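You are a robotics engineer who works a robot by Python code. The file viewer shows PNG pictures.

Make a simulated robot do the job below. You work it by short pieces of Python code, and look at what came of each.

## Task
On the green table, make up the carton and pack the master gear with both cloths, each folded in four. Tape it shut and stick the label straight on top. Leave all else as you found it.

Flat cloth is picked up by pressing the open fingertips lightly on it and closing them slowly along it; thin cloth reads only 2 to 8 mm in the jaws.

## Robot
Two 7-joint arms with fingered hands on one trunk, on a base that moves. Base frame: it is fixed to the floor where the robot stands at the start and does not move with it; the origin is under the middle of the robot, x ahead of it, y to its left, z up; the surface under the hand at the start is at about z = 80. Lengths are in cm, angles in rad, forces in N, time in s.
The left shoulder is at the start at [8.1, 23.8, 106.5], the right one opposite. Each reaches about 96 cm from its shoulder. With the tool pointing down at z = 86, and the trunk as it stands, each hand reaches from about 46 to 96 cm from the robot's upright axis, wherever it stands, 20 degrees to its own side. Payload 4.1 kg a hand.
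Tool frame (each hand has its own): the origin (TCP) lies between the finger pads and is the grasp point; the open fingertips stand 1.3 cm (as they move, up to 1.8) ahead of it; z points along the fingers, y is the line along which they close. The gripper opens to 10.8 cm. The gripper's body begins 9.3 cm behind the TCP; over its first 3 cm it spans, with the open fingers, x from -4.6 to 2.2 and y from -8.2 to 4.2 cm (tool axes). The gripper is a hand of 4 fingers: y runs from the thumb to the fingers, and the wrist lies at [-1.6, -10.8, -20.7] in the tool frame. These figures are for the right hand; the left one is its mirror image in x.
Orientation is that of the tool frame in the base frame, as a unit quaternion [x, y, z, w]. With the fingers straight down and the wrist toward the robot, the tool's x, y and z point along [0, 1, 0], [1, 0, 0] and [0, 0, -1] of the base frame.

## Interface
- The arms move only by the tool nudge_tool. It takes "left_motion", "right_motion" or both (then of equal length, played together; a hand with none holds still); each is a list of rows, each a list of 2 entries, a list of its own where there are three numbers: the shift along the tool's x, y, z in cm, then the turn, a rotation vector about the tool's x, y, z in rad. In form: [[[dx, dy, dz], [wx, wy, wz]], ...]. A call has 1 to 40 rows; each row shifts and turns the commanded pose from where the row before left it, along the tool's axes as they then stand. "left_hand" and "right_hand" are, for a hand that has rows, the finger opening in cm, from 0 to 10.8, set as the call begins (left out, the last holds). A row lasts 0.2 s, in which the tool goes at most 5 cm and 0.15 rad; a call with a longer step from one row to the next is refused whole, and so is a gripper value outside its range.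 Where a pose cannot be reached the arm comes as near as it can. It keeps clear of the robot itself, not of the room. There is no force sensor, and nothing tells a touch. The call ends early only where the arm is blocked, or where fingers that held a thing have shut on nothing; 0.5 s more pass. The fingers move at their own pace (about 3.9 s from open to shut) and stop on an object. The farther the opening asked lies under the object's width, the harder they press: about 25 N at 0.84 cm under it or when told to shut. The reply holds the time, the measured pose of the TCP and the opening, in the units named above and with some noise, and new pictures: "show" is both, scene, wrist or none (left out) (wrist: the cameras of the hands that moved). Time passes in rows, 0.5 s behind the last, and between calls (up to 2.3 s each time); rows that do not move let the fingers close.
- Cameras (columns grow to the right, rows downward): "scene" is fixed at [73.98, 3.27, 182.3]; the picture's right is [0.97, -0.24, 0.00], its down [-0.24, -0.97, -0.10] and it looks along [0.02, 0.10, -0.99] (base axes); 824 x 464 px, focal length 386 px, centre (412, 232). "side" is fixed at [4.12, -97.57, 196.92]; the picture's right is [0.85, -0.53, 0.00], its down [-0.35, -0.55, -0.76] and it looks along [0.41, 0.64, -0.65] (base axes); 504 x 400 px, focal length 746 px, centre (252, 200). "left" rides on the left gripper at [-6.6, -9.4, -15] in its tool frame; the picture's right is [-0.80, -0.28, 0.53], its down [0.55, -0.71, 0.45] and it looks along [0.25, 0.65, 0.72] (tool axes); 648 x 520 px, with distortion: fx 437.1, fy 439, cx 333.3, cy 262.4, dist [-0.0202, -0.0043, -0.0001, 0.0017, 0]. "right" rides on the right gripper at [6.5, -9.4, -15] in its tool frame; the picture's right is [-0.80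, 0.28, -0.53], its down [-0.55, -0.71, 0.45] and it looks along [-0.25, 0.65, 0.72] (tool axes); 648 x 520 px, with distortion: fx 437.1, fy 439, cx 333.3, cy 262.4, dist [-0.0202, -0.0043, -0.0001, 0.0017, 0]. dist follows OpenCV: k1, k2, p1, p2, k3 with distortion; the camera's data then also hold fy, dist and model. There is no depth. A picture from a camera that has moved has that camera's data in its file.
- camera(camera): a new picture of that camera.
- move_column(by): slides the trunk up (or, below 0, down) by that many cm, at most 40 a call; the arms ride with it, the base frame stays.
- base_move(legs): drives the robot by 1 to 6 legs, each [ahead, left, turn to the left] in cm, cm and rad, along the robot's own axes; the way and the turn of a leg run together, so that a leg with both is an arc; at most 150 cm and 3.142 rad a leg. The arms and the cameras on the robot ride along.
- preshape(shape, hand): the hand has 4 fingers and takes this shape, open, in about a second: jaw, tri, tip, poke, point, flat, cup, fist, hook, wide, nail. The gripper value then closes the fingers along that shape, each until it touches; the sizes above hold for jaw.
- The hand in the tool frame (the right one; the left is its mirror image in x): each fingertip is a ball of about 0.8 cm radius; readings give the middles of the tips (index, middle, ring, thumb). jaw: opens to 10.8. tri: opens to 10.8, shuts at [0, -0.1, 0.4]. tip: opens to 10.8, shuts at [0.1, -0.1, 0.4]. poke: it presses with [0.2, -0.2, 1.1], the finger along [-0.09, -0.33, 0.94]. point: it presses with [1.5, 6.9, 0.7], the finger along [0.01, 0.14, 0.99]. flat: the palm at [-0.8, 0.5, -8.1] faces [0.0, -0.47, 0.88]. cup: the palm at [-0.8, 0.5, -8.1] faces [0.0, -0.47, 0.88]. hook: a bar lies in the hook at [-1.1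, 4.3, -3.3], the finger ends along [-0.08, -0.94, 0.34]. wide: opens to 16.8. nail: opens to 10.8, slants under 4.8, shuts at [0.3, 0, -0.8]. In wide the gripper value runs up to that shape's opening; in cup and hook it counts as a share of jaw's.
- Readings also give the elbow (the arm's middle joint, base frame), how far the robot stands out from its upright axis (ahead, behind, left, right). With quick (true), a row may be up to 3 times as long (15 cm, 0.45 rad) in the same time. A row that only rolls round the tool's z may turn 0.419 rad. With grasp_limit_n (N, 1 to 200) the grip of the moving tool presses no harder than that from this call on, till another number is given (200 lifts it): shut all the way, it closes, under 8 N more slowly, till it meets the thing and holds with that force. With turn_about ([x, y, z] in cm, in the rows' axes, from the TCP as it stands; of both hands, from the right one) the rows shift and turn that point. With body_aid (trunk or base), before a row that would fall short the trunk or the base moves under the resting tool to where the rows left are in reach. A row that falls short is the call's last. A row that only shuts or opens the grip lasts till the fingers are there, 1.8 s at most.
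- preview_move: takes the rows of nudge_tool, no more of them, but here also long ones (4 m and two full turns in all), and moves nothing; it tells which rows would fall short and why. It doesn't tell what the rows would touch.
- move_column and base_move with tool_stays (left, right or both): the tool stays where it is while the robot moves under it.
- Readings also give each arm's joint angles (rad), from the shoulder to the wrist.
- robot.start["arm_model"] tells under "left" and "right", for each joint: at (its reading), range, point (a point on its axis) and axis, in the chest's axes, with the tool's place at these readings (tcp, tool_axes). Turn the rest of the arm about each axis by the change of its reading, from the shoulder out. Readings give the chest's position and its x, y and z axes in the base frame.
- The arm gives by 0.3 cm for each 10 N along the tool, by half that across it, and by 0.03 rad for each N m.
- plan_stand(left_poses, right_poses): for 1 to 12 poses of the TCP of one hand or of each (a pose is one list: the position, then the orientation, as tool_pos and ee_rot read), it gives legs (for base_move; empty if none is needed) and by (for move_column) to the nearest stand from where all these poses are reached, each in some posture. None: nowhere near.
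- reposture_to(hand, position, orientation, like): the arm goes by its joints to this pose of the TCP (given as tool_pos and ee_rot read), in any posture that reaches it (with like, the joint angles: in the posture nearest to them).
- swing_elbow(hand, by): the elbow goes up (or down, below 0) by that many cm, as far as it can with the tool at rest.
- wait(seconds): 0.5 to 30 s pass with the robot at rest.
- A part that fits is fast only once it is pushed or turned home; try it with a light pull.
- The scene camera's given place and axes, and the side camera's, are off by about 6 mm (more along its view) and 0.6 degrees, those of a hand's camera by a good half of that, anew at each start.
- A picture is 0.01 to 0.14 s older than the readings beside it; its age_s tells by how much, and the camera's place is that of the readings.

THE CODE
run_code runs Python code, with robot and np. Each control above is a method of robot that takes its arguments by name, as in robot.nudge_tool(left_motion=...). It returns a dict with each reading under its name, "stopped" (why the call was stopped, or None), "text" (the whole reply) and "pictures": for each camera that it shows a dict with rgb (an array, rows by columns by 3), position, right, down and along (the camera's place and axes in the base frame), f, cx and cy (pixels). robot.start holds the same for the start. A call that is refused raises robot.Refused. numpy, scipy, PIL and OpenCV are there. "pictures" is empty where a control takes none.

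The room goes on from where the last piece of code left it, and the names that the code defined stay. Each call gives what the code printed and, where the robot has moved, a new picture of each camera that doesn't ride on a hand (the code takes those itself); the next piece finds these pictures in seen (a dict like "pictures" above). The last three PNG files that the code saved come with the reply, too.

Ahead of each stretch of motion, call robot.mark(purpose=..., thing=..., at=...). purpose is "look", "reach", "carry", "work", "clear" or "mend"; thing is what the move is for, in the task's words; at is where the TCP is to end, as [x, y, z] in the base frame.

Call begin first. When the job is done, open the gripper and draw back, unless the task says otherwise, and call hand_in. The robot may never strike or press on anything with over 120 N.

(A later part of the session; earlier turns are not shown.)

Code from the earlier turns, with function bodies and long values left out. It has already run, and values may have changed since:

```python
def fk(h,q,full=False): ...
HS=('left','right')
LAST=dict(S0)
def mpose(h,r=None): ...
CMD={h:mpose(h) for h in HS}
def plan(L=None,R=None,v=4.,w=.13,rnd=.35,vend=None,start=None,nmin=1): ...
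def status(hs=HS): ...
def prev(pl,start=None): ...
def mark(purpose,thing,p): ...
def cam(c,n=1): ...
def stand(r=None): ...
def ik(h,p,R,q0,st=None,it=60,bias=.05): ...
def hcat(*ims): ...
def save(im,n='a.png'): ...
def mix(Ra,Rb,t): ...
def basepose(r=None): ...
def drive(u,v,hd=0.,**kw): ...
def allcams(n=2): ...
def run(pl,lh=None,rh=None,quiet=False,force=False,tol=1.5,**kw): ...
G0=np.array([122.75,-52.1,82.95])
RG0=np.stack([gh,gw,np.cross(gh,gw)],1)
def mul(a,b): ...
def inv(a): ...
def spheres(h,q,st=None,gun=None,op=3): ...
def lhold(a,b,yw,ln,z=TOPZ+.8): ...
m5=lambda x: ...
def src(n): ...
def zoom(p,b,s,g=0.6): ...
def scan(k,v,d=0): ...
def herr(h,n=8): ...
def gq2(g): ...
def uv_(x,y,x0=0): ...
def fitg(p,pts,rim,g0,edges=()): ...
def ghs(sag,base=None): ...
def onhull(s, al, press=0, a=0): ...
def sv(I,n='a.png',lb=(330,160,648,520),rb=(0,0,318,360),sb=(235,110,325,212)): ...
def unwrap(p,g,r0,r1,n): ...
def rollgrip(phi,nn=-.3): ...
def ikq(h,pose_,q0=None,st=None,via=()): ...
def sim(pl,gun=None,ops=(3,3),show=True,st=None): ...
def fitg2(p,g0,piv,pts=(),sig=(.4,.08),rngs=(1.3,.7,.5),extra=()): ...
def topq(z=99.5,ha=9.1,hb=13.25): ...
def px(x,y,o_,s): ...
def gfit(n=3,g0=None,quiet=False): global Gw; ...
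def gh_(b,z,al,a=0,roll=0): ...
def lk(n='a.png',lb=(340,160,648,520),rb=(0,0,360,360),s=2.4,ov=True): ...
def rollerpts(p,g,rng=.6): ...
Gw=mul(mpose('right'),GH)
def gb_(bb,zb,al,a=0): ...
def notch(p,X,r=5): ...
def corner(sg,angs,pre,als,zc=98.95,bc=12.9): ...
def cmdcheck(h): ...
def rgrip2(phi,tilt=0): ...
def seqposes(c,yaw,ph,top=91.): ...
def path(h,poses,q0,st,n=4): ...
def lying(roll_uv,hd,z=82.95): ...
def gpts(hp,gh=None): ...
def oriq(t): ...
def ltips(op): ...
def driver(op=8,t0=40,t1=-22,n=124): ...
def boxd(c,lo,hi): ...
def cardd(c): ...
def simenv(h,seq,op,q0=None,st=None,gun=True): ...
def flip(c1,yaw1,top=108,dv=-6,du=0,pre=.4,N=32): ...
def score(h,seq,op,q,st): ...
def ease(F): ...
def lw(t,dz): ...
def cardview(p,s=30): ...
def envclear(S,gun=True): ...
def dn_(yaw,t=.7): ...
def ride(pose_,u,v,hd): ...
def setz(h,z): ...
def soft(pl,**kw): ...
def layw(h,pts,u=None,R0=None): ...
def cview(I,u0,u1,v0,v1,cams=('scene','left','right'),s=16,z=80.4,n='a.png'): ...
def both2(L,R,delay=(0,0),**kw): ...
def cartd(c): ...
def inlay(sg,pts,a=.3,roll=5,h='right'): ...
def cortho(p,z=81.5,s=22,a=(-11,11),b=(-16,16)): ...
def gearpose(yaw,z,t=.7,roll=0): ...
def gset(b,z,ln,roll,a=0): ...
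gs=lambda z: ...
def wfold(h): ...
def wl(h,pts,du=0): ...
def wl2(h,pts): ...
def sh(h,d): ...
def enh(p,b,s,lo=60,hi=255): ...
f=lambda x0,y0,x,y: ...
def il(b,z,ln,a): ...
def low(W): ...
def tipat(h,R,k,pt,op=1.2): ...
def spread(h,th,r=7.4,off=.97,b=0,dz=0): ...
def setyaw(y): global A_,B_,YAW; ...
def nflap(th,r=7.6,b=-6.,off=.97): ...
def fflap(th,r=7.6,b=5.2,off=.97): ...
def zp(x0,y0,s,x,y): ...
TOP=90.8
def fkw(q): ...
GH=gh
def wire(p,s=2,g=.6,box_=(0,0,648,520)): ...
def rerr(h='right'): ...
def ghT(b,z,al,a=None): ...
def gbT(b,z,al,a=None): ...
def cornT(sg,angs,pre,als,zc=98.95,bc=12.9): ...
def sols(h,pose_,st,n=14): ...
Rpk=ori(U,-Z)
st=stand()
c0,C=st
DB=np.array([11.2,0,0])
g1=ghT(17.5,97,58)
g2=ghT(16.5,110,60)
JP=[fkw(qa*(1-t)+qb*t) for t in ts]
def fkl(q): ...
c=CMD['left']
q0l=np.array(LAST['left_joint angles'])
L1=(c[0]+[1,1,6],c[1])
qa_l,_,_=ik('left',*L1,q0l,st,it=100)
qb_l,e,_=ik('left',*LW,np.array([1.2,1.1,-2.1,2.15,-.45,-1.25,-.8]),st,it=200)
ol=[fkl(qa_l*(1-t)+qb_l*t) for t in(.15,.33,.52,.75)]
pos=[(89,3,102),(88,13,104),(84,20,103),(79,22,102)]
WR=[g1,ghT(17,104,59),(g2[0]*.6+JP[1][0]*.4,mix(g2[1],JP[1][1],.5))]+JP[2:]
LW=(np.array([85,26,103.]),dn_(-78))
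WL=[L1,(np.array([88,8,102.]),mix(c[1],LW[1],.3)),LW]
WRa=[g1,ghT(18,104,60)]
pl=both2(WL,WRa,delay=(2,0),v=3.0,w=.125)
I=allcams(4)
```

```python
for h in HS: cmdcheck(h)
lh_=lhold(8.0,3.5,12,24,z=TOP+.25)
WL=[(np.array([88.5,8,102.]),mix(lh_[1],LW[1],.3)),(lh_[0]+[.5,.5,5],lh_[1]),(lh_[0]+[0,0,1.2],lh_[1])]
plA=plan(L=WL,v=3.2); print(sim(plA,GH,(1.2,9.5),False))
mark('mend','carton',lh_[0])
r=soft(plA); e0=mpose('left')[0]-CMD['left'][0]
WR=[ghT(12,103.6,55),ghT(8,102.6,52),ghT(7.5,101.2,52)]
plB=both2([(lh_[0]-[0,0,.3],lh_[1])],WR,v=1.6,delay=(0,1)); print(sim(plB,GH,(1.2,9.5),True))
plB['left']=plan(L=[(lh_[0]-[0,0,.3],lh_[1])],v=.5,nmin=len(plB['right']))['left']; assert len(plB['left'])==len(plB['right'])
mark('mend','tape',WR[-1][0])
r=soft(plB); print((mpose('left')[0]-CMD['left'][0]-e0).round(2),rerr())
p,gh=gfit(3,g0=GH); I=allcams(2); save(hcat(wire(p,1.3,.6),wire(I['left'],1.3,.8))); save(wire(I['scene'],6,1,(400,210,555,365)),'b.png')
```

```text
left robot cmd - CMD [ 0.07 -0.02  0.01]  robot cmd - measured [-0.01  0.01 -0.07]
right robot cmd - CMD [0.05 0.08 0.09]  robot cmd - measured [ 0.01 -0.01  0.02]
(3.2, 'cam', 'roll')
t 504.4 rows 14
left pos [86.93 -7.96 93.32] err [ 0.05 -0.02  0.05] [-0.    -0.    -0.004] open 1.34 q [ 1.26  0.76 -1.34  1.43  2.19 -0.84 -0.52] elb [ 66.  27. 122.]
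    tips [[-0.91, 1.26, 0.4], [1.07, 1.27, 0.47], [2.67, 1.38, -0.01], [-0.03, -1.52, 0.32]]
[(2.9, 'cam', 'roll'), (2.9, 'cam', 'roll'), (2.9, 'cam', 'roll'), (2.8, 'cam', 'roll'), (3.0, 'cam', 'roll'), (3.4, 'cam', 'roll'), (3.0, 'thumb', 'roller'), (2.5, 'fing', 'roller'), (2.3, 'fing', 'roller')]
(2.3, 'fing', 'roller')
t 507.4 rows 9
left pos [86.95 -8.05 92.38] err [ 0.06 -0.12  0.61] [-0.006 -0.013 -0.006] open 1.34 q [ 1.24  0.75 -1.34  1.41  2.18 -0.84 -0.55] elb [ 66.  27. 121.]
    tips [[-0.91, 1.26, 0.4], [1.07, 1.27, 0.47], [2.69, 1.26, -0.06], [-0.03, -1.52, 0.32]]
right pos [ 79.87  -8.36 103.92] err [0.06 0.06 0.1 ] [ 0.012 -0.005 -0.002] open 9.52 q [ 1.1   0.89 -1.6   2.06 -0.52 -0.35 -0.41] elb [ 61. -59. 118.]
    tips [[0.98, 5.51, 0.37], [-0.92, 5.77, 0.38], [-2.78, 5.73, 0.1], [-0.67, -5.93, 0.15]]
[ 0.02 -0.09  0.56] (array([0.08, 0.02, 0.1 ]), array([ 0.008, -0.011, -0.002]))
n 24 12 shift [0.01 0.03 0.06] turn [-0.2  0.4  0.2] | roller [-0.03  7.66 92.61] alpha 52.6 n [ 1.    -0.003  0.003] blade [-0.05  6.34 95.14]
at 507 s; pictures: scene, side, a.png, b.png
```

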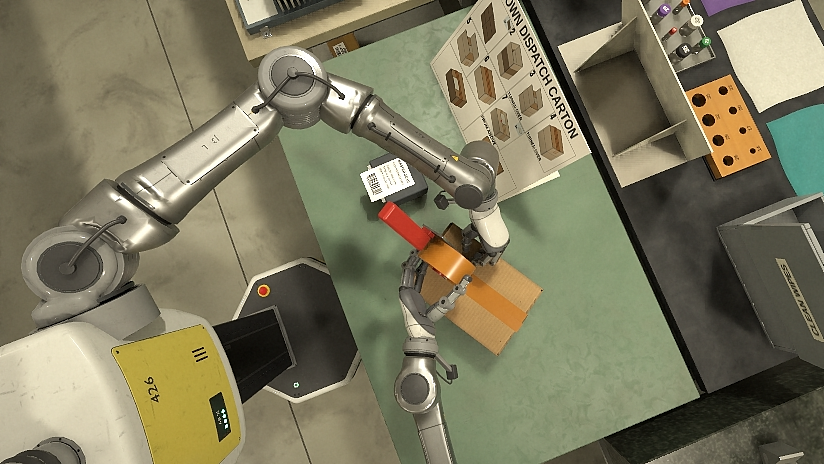

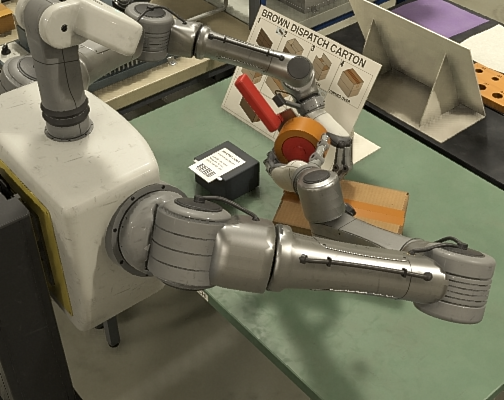

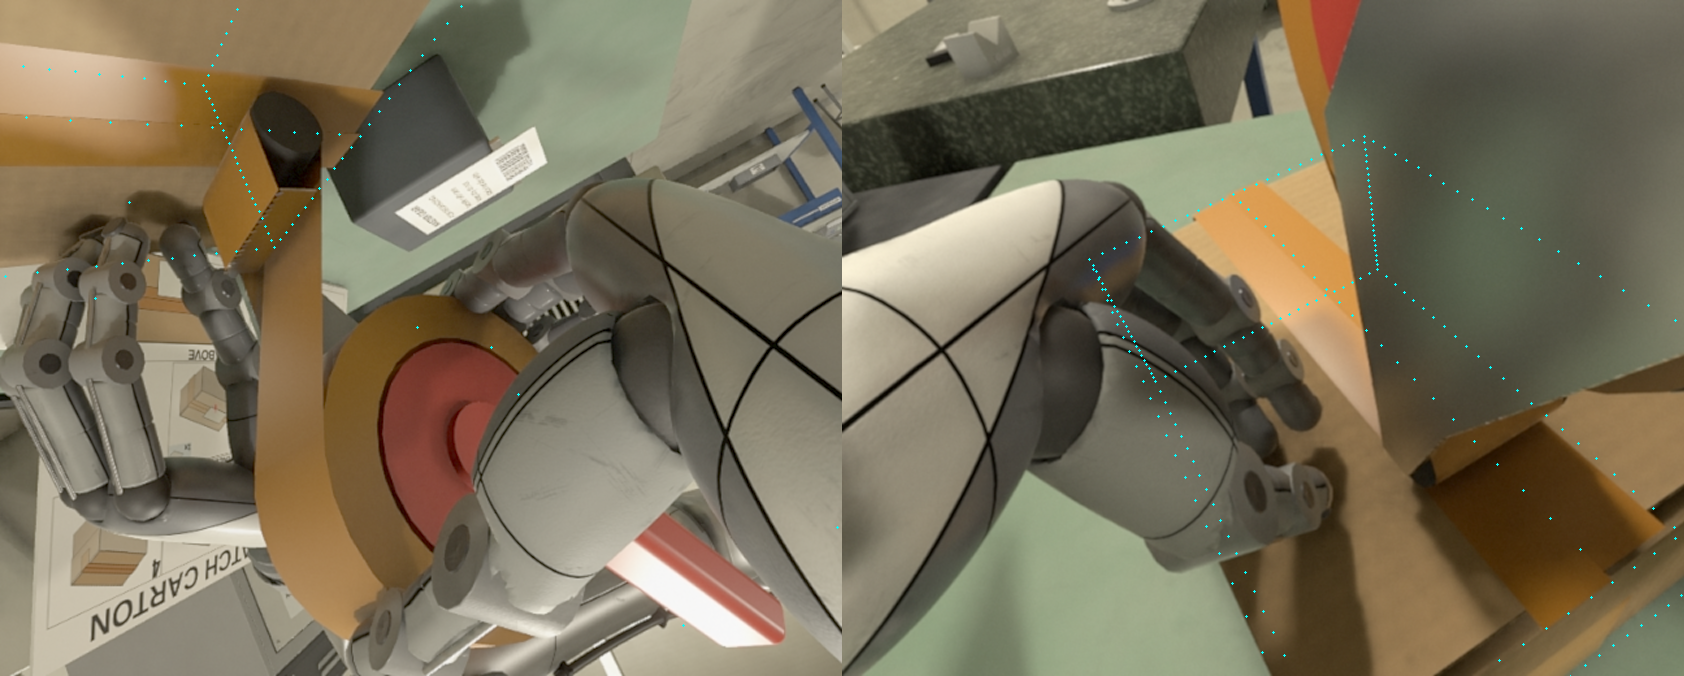

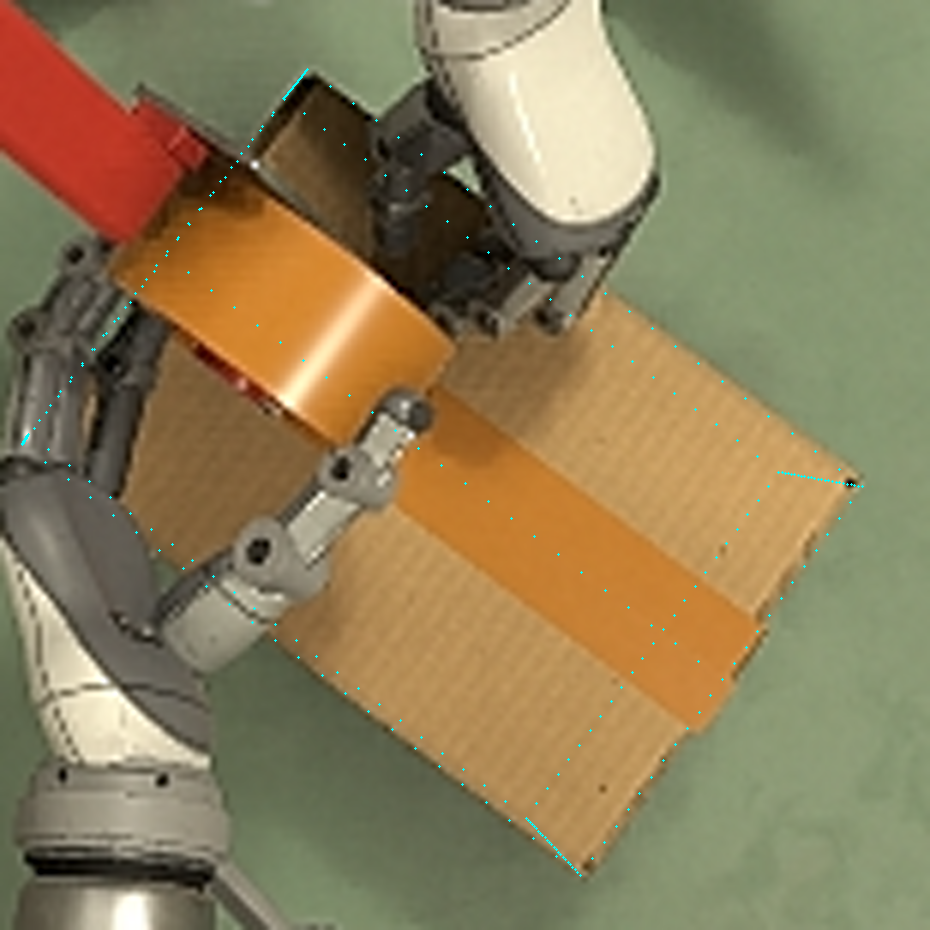

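```python
r=run(plan(R=[ghT(7.5,100.28,52)],v=.5)); print(rerr())
p0=cam('right',1)
Wb=[ghT(10.5,100.28,49)]+cornT(1,[90,68,45,22,0],[.42,.48,.54,.58,.62],[47,46,44.5,43,42],bc=12.35)+[ghT(13.4,96,41.5),ghT(13.3,93.5,41.5)]
pl=plan(R=Wb,v=.75,rnd=.2); print(sim(pl,GH,(1.2,9.5),False), prev(pl)[:30])
r=run(pl); print(rerr())
p,gh=gfit(2,g0=GH); I=allcams(3); save(hcat(zoom(p0,(0,0,648,520),1.3,.6),wire(I['left'],1.3,.8))); save(zoom(I['left'],(400,400,648,520),5,.45),'b.png'); status(['left'])
```

```text
t 508.7 rows 4
right pos [ 79.81  -8.33 103.16] err [-0.01  0.09  0.26] [ 0.009 -0.006 -0.004] open 9.52 q [ 1.08  0.88 -1.6   2.05 -0.53 -0.34 -0.42] elb [ 61. -59. 117.]
    tips [[0.98, 5.51, 0.37], [-0.92, 5.77, 0.38], [-2.63, 5.73, 0.17], [-0.67, -5.93, 0.15]]
(array([0.04, 0.08, 0.26]), array([ 0.004, -0.01 , -0.004]))
(2.0, 'thumb', 'roller') every row is in reach
right fi
t 513.4 rows 21
right pos [75.69 -1.36 95.78] err [-0.06  0.37  0.07] [ 0.014  0.007 -0.003] open 9.53 q [ 1.16  0.62 -1.84  1.99 -0.5  -0.65 -0.52] elb [ 65. -50. 115.]
    tips [[0.94, 5.5, 0.46], [-0.92, 5.77, 0.38], [-2.7, 5.64, 0.13], [-0.67, -5.93, 0.15]]
(array([0.14, 0.35, 0.07]), array([ 0.015, -0.001, -0.003]))
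n 23 0 shift [-0.09  0.01  0.04] turn [-0.  -1.3  0. ] | roller [ 0.22 13.89 84.93] alpha 42.4 n [1.    0.015 0.016] blade [ 0.19 13.04 87.66]
left pos [86.96 -7.96 92.36] err [ 0.08 -0.03  0.59] [-0.008 -0.013 -0.006] open 1.34 q [ 1.24  0.75 -1.34  1.41  2.18 -0.84 -0.55] elb [ 66.  27. 121.]
    tips [[-0.91, 1.26, 0.4], [1.07, 1.27, 0.47], [2.76, 1.51, -0.05], [-0.03, -1.52, 0.32]]
at 513 s; pictures: scene, side, a.png, b.png
```

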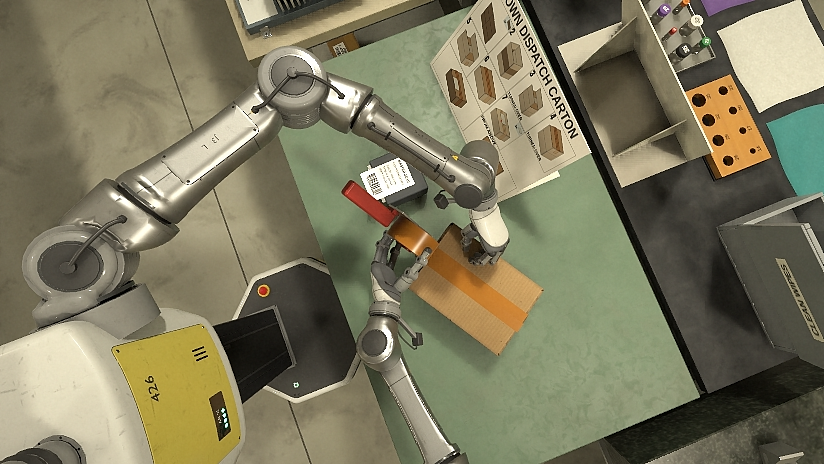

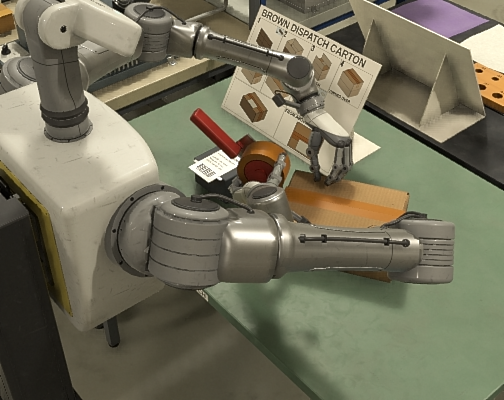

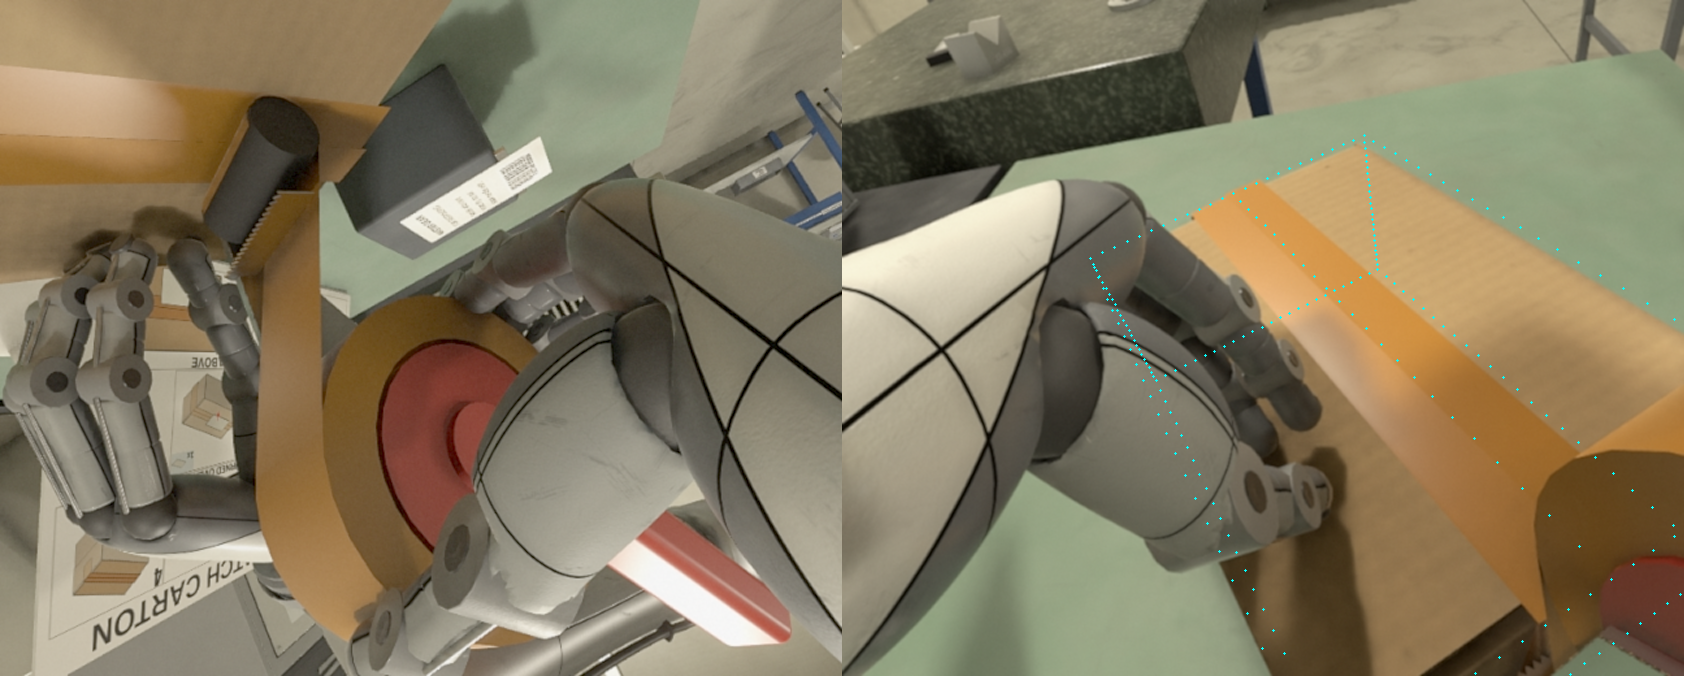

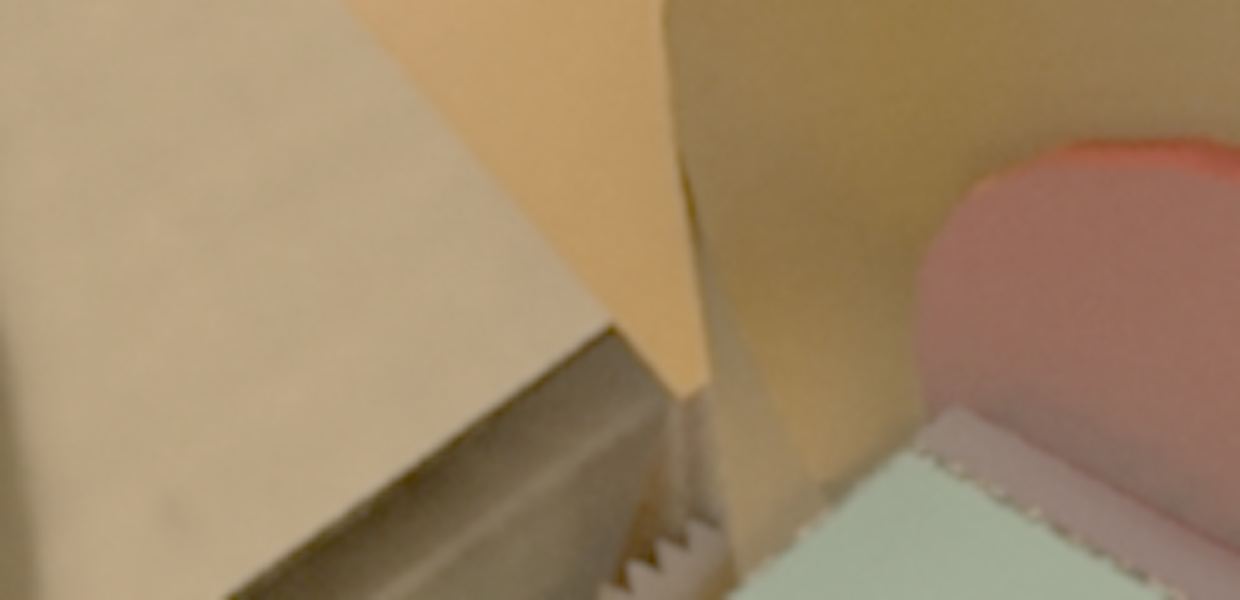

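```python
r=run(plan(R=[gbT(12.42,96.0,50),gbT(12.33,96.1,55.5)],v=.5,w=.045)); print(rerr())
p,gh=gfit(2,g0=GH)
r=run(plan(R=[gbT(14.6,96.1,56.5)],v=.7)); print(rerr())
I=allcams(3); save(hcat(zoom(I['left'],(400,380,648,520),4,.45),zoom(I['right'],(0,0,648,520),1.1,.6))); status(['left'])
```

```text
t 515.5 rows 8
right pos [76.86 -3.31 96.31] err [-0.05  0.34 -0.01] [ 0.014  0.002 -0.002] open 9.53 q [ 0.92  0.7  -1.58  1.92 -0.69 -0.38 -0.36] elb [ 60. -54. 109.]
    tips [[0.94, 5.5, 0.46], [-0.92, 5.77, 0.38], [-2.7, 5.64, 0.13], [-0.67, -5.93, 0.15]]
(array([ 0.13,  0.31, -0.01]), array([ 0.013, -0.006, -0.002]))
n 23 0 shift [-0.08  0.02  0.06] turn [-0.2 -1.2  0.1] | roller [ 0.24 14.33 85.03] alpha 56.3 n [1.    0.012 0.021] blade [ 0.21 12.84 87.47]
t 517.0 rows 5
right pos [75.97 -1.75 96.42] err [0.15 0.09 0.07] [ 0.007 -0.006 -0.009] open 9.53 q [ 0.94  0.66 -1.61  1.93 -0.67 -0.44 -0.37] elb [ 61. -53. 109.]
    tips [[0.95, 5.45, 0.4], [-0.8, 5.79, 0.41], [-2.7, 5.64, 0.13], [-0.67, -5.93, 0.15]]
(array([ 0.18, -0.  ,  0.07]), array([ 0.003, -0.009, -0.009]))
left pos [86.98 -8.06 92.37] err [ 0.09 -0.12  0.6 ] [-0.008 -0.013 -0.006] open 1.34 q [ 1.24  0.75 -1.34  1.41  2.18 -0.84 -0.55] elb [ 66.  27. 121.]
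    tips [[-0.91, 1.26, 0.4], [1.07, 1.27, 0.47], [2.84, 1.51, -0.05], [-0.03, -1.52, 0.32]]
at 517 s; pictures: scene, side, a.png
```

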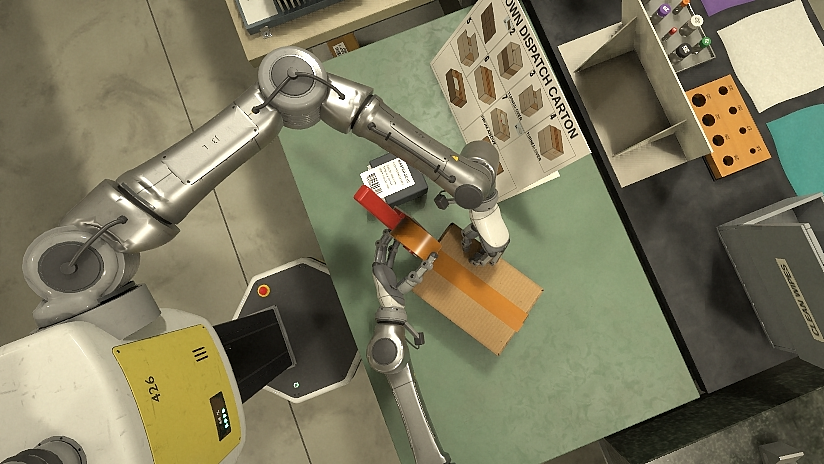

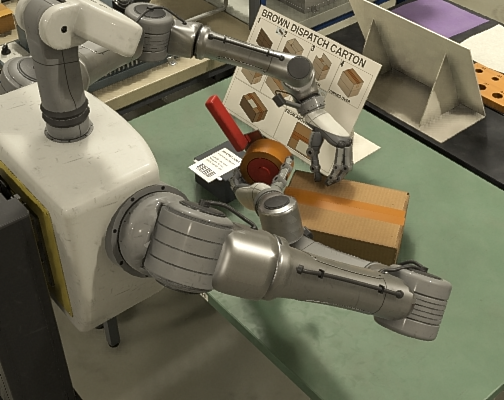

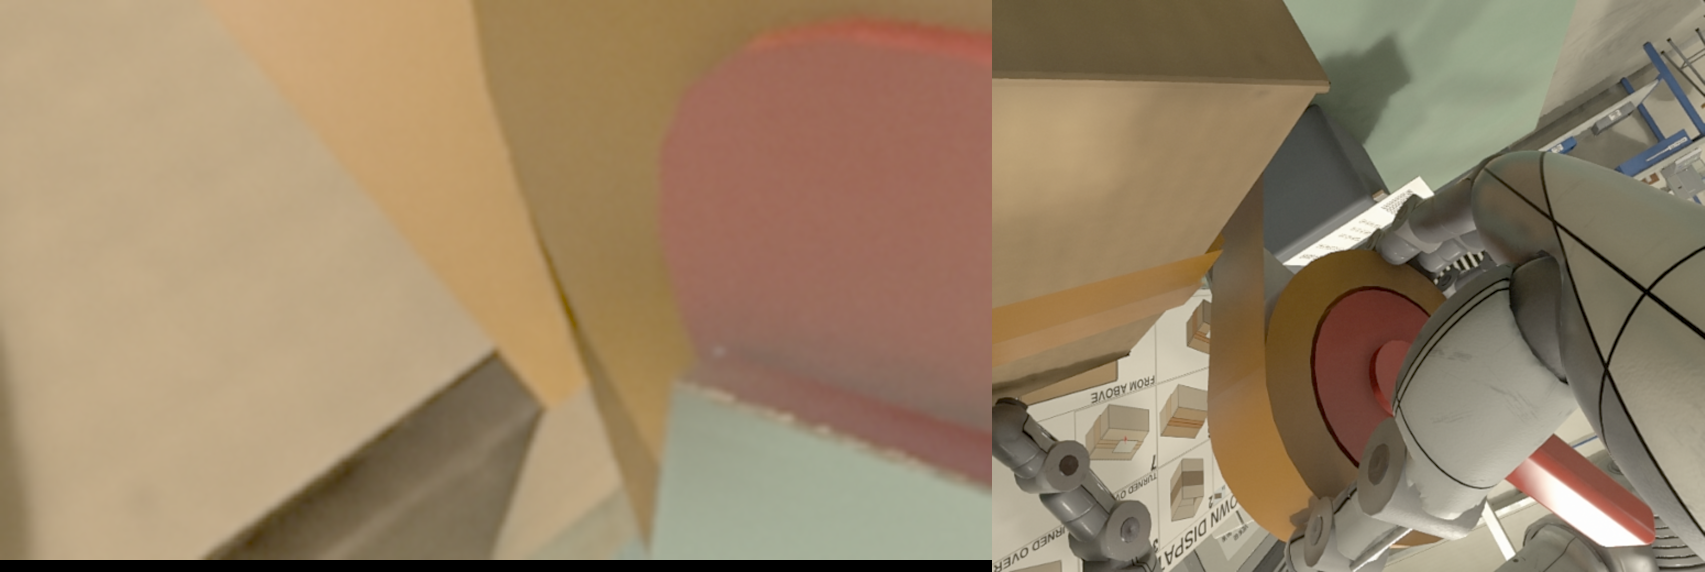

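```python
c=CMD['left']
WL=[(c[0]+[1,1,6],c[1]),(np.array([88,8,102.]),mix(c[1],LW[1],.3)),LW]
pl=both2(WL,[g1,ghT(18,104,60)],delay=(3,0),v=3.0,w=.125); print(sim(pl,GH,(1.2,9.5),False))
mark('clear','tape',WRa[-1][0])
r=soft(pl)
I=allcams(3); save(hcat(zoom(I['right'],(0,0,450,360),2,.6),zoom(I['left'],(250,0,560,230),3.1,.7)))
```

```text
(3.2, 'cam', 'roll')
t 521.9 rows 18
left pos [ 84.99  26.01 103.07] err [-0.01  0.01  0.07] [-0.     0.004  0.001] open 1.34 q [ 1.19  1.39 -1.2   1.6   2.24 -1.09 -1.07] elb [ 51.  44. 131.]
    tips [[-0.91, 1.26, 0.4], [1.07, 1.27, 0.47], [2.83, 1.53, 0.04], [-0.03, -1.52, 0.32]]
right pos [ 75.26  -0.8  106.76] err [0.07 0.   0.07] [ 0.005 -0.007 -0.007] open 9.58 q [ 1.17  0.72 -1.64  2.14 -0.46 -0.57 -0.34] elb [ 65. -53. 117.]
    tips [[0.95, 5.45, 0.4], [-0.8, 5.75, 0.5], [-2.59, 5.67, 0.05], [-0.67, -5.93, 0.15]]
at 522 s; pictures: scene, side, a.png
```

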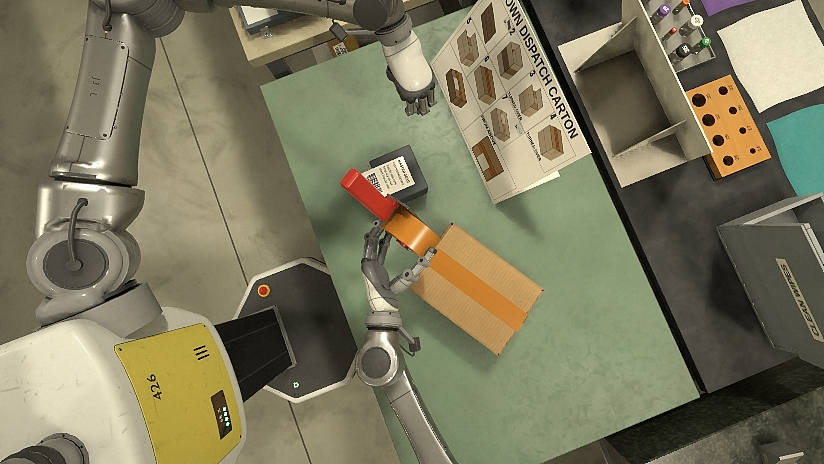

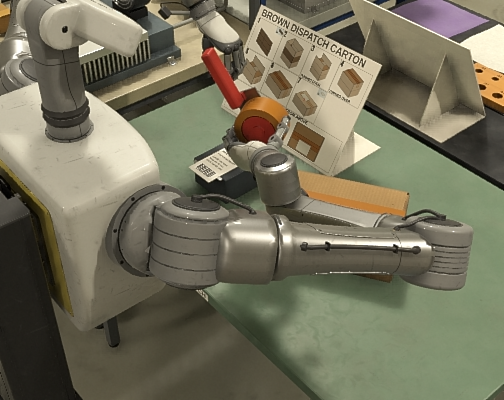

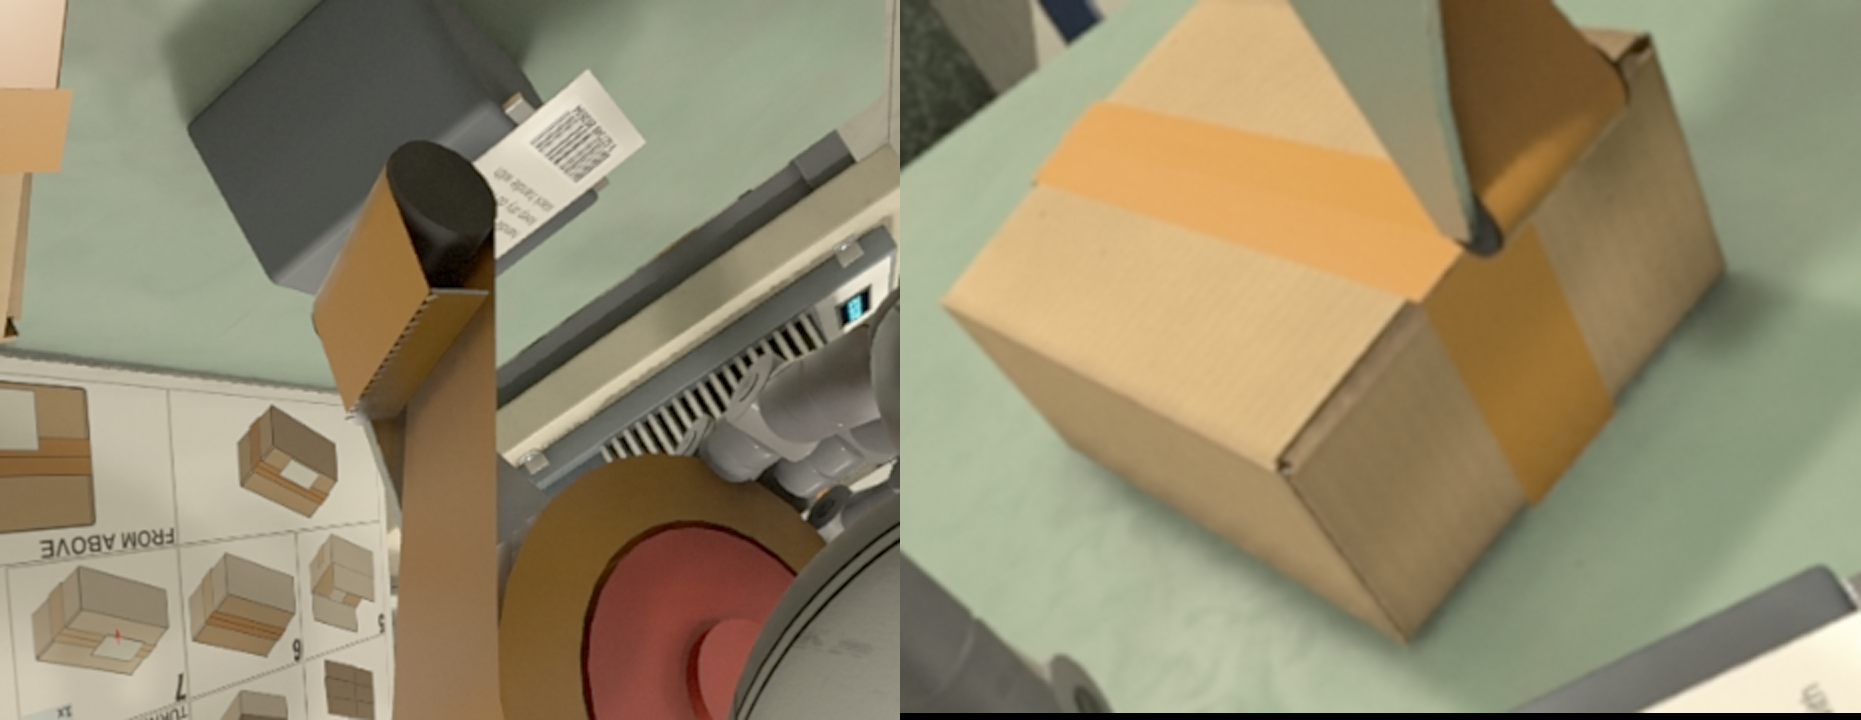

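```python
st=stand(); c0,C=st
g2=ghT(15,109,61)
qa,e,_=ik('right',*g2,np.array(LAST['right_joint angles']),st,it=100)
p,gh=gfit(3,g0=GH); GH=gh
hO=mul((G0,RG0),inv(GH)); above=(hO[0]-DB+[0,0,9],hO[1])
qb,e2,_=ik('right',*above,np.array([1.1,0.5,-1.0,0.9,0.52,-1.75,1.81]),st,it=200); print(qa.round(2),e,qb.round(2),e2)
JP=[fkw(qa*(1-t)+qb*t) for t in np.linspace(0,1,9)]
W=[(JP[0][0]*.5+JP[1][0]*.5,mix(JP[0][1],JP[1][1],.4))]+JP[2:-1]+[above]
pl=plan(R=W,v=3.2,w=.125); print(len(pl['right']),sim(pl,GH,(1.2,9.5),False),prev(pl)[:40])
qq=np.array(LAST['right_joint angles']); mn={}
for w in pl['right']:
    qq,e,_=ik('right',*w,qq)
    for k,v in envclear(spheres('right',qq,gun=GH,op=9.5),False).items(): mn[k]=min(mn.get(k,(99,)),v)
print(mn)
mark('carry','tape gun',hO[0])
r=run(pl)
I=allcams(3); save(hcat(zoom(I['right'],(0,0,648,520),1.3,.6),zoom(I['side'],(330,170,440,290),6,.5)))
```

```text
n 23 16 shift [ 0.02 -0.02  0.  ] turn [-0.1  0.3  0.2] | roller [-0.09 17.99 95.42] alpha 60.3 n [ 1.    -0.007  0.004] blade [-0.11 16.34 97.75]
[ 1.24  0.84 -1.6   2.19 -0.38 -0.48 -0.31] 6.793864298865338e-05 [ 1.09  0.52 -0.96  0.93  0.56 -1.75  1.84] 0.0001512096440300994
35 (18.6, 'fing', 'handle') every row is in reach
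right fingertips a
{'disp': (12.6, 'roller'), 'card': (13.2, 'roller'), 'table': (9.0, 'roll'), 'carton': (4.9, 'roller')}
t 529.4 rows 35
right pos [100.92 -48.12  92.18] err [ 0.    0.01 -0.1 ] [ 0.011 -0.007 -0.003] open 9.58 q [ 0.98  0.33 -0.44  0.84  0.02 -1.78  1.6 ] elb [ 65. -42. 109.]
    tips [[0.95, 5.45, 0.4], [-0.89, 5.75, 0.49], [-2.73, 5.74, 0.14], [-0.67, -5.93, 0.15]]
at 529 s; pictures: scene, side, a.png
```

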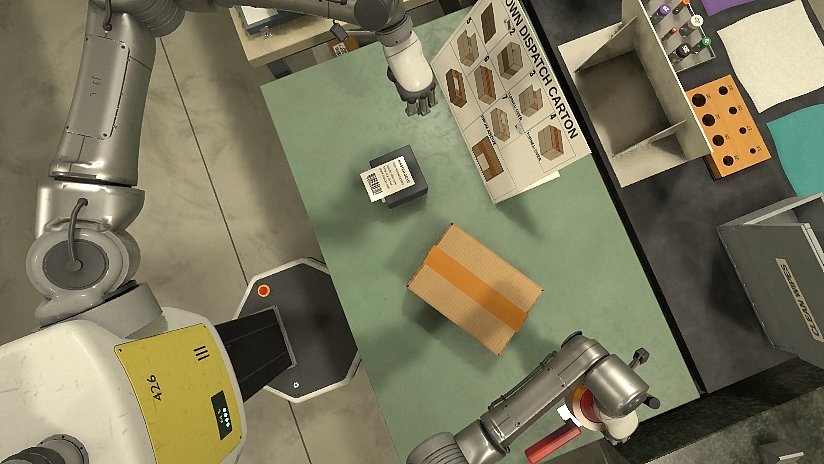

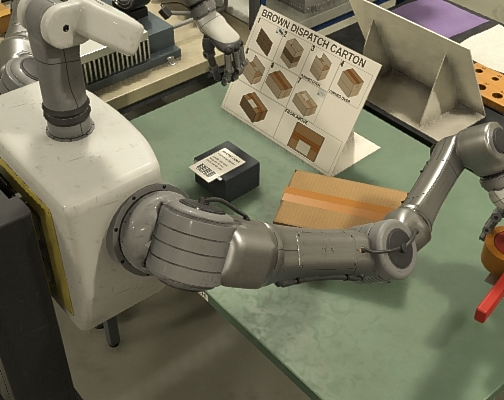

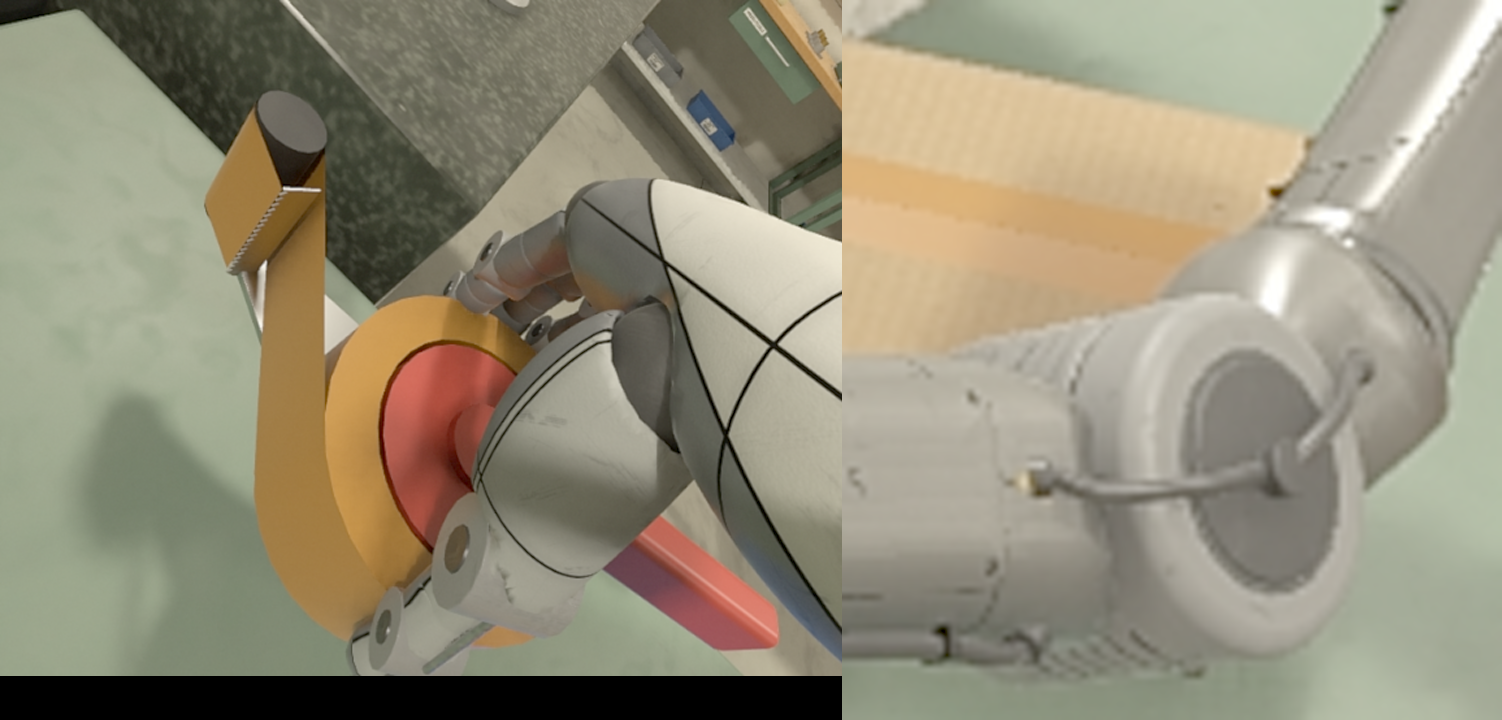

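```python
bu,bv,_=basepose(); st2=(stand()[0]+DB,stand()[1])
for h in HS: print(h,envclear(spheres(h,np.array(LAST[h+'_joint angles']),st2,op=5),False))
drive(bu+11.2,bv,np.degrees(basepose()[2]))
I=allcams(3); save(hcat(zoom(I['side'],(330,170,440,290),7,.5),zoom(I['scene'],(560,290,760,464),4.5,1)))
pl=plan(R=[(hO[0]+[0,0,3],hO[1]),hO],v=1.5); print(prev(pl)[:200]); simenv('right',pl['right'],9.5,gun=False)
```

```text
left {'disp': (17.9, 'fing'), 'card': (10.0, 'fing'), 'table': (21.9, 'thumb'), 'carton': (25.9, 'fing')}
right {'disp': (50.6, 'upper'), 'card': (32.8, 'wrist'), 'table': (11.0, 'fing'), 'carton': (15.8, 'fore')}
base [ 33.473 -12.688  -0.008] None t 531.4
left pos [ 95.92  25.91 103.05] err [ 0.02 -0.03  0.04] [-0.     0.004  0.   ] open 1.34 q [ 1.19  1.4  -1.2   1.6   2.24 -1.09 -1.07] elb [ 62.  44. 131.]
    tips [[-0.91, 1.26, 0.4], [1.07, 1.27, 0.47], [2.83, 1.53, 0.04], [-0.03, -1.52, 0.32]]
right pos [111.65 -48.22  92.24] err [-0.01 -0.   -0.05] [ 0.009 -0.006 -0.002] open 9.58 q [ 0.98  0.33 -0.44  0.84  0.02 -1.78  1.6 ] elb [ 75. -42. 109.]
    tips [[0.95, 5.45, 0.4], [-0.89, 5.75, 0.49], [-2.73, 5.74, 0.14], [-0.67, -5.93, 0.15]]
every row is in reach
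right fingertips at the last pose, as now bent (base frame): [[120.2, -37.8, 82.8], [118.5, -38.7, 82.8], [116.8, -39.2, 83.3], [114.9, -27.5, 83.1]]
right err 0.0 margin (0.27, 6, 0) {'disp': (46.5, 'upper', 7), 'card': (31.7, 'wrist', 5), 'table': (1.8, 'thumb', 7), 'carton': (12.7, 'fore', 7)} q [ 1.04  0.22 -0.49  0.42  0.01 -1.46  1.67]
at 531 s; pictures: scene, side, a.png
```

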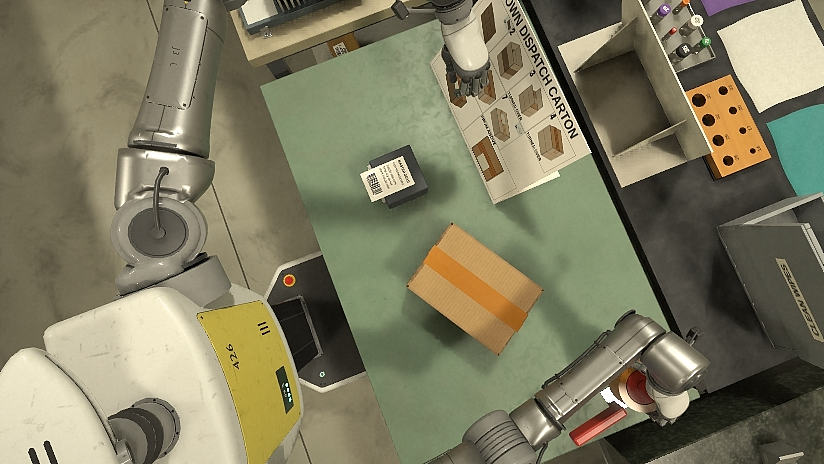

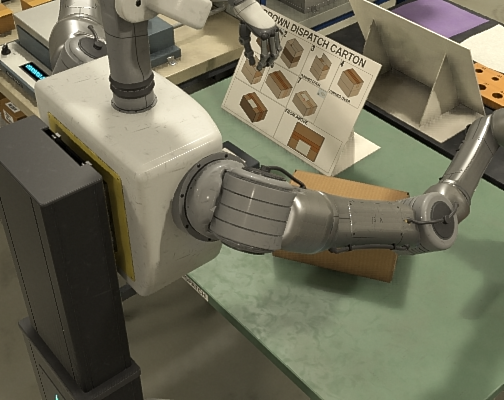

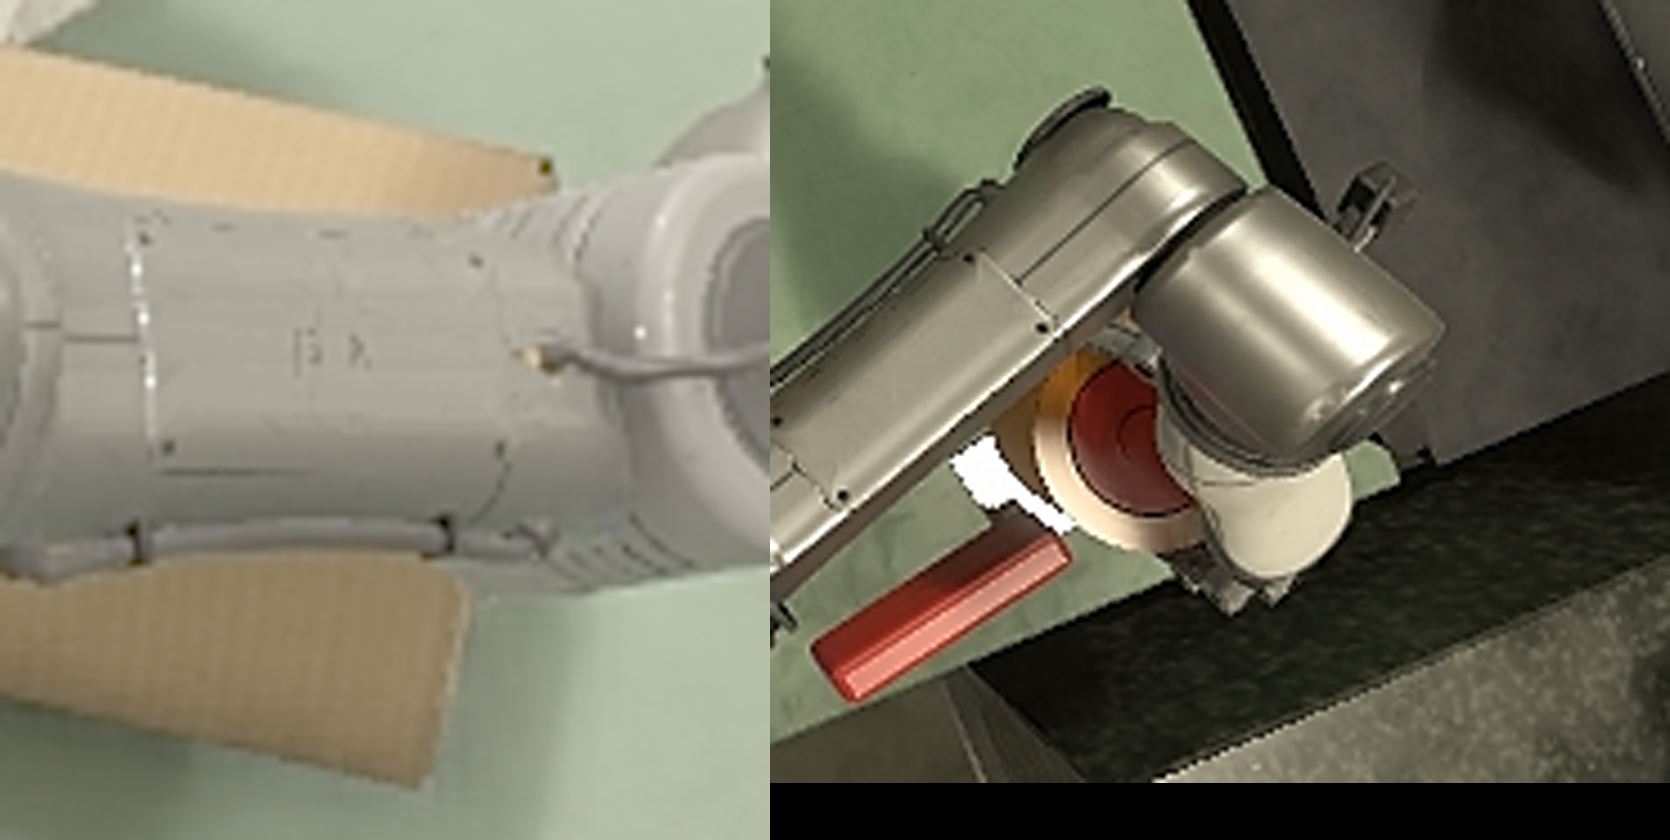

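```python
p,gh=gfit(3,g0=GH); print(Gw[1].round(3)); GH=gh
hO=mul((G0,RG0),inv(GH)); print(hO[0])
r=run(plan(R=[(hO[0]+[0,0,1.3],hO[1])],v=2.0)); e0=mpose('right')[0]-CMD['right'][0]
for dz in(.55,.2,-.1):
    r=run(plan(R=[(hO[0]+[0,0,dz],hO[1])],v=.5),quiet=True); d=mpose('right')[0]-CMD['right'][0]-e0; print(dz,d.round(2),rerr())
    if d[2]>.1: break
p,gh=gfit(2,g0=GH); print(Gw[0],Gw[1].round(3)); save(p['rgb']); status(['right'])
```

```text
n 25 0 shift [-0.11  0.24  0.35] turn [-0.4  0.3  0.4] | roller [ 12.72 -50.95  91.72] alpha -2.3 n [ 0.013 -0.005 -1.   ] blade [ 12.52 -48.1   91.7 ]
[[-0.983 -0.181  0.014]
 [-0.181  0.983  0.002]
 [-0.014 -0.    -1.   ]]
[112.20982416 -47.8649745   83.60578768]
t 533.8 rows 6
right pos [112.18 -47.83  84.81] err [-0.03  0.03 -0.1 ] [ 0.007 -0.004 -0.   ] open 9.58 q [ 1.    0.26 -0.5   0.58  0.04 -1.56  1.65] elb [ 76. -39. 109.]
    tips [[0.95, 5.45, 0.4], [-0.89, 5.75, 0.49], [-2.73, 5.74, 0.14], [-0.67, -5.93, 0.15]]
0.55 [ 0.14  0.05 -0.03] (array([ 0.13,  0.02, -0.13]), array([ 0.004, -0.007, -0.   ]))
0.2 [0.07 0.01 0.02] (array([ 0.06,  0.02, -0.08]), array([ 0.004, -0.007, -0.   ]))
-0.1 [0.14 0.06 0.18] (array([0.14, 0.02, 0.08]), array([ 0.001, -0.003,  0.   ]))
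n 24 0 shift [-0.04 -0.01 -0.01] turn [-0.2 -0.6  0.2] | roller [ 13.55 -50.83  82.87] alpha 1.4 n [-0.009  0.001 -1.   ] blade [ 13.32 -47.98  82.88]
[122.80248833 -52.03197025  82.87171499] [[-0.982 -0.188 -0.008]
 [-0.188  0.982 -0.004]
 [ 0.008 -0.002 -1.   ]]
right pos [112.32 -47.77  83.59] err [0.11 0.09 0.08] [ 0.002 -0.002  0.   ] open 9.58 q [ 1.02  0.24 -0.52  0.49  0.05 -1.5   1.67] elb [ 76. -38. 109.]
    tips [[0.95, 5.45, 0.4], [-0.89, 5.75, 0.49], [-2.59, 5.58, 0.11], [-0.67, -5.93, 0.15]]
at 537 s; pictures: scene, side, a.png
```

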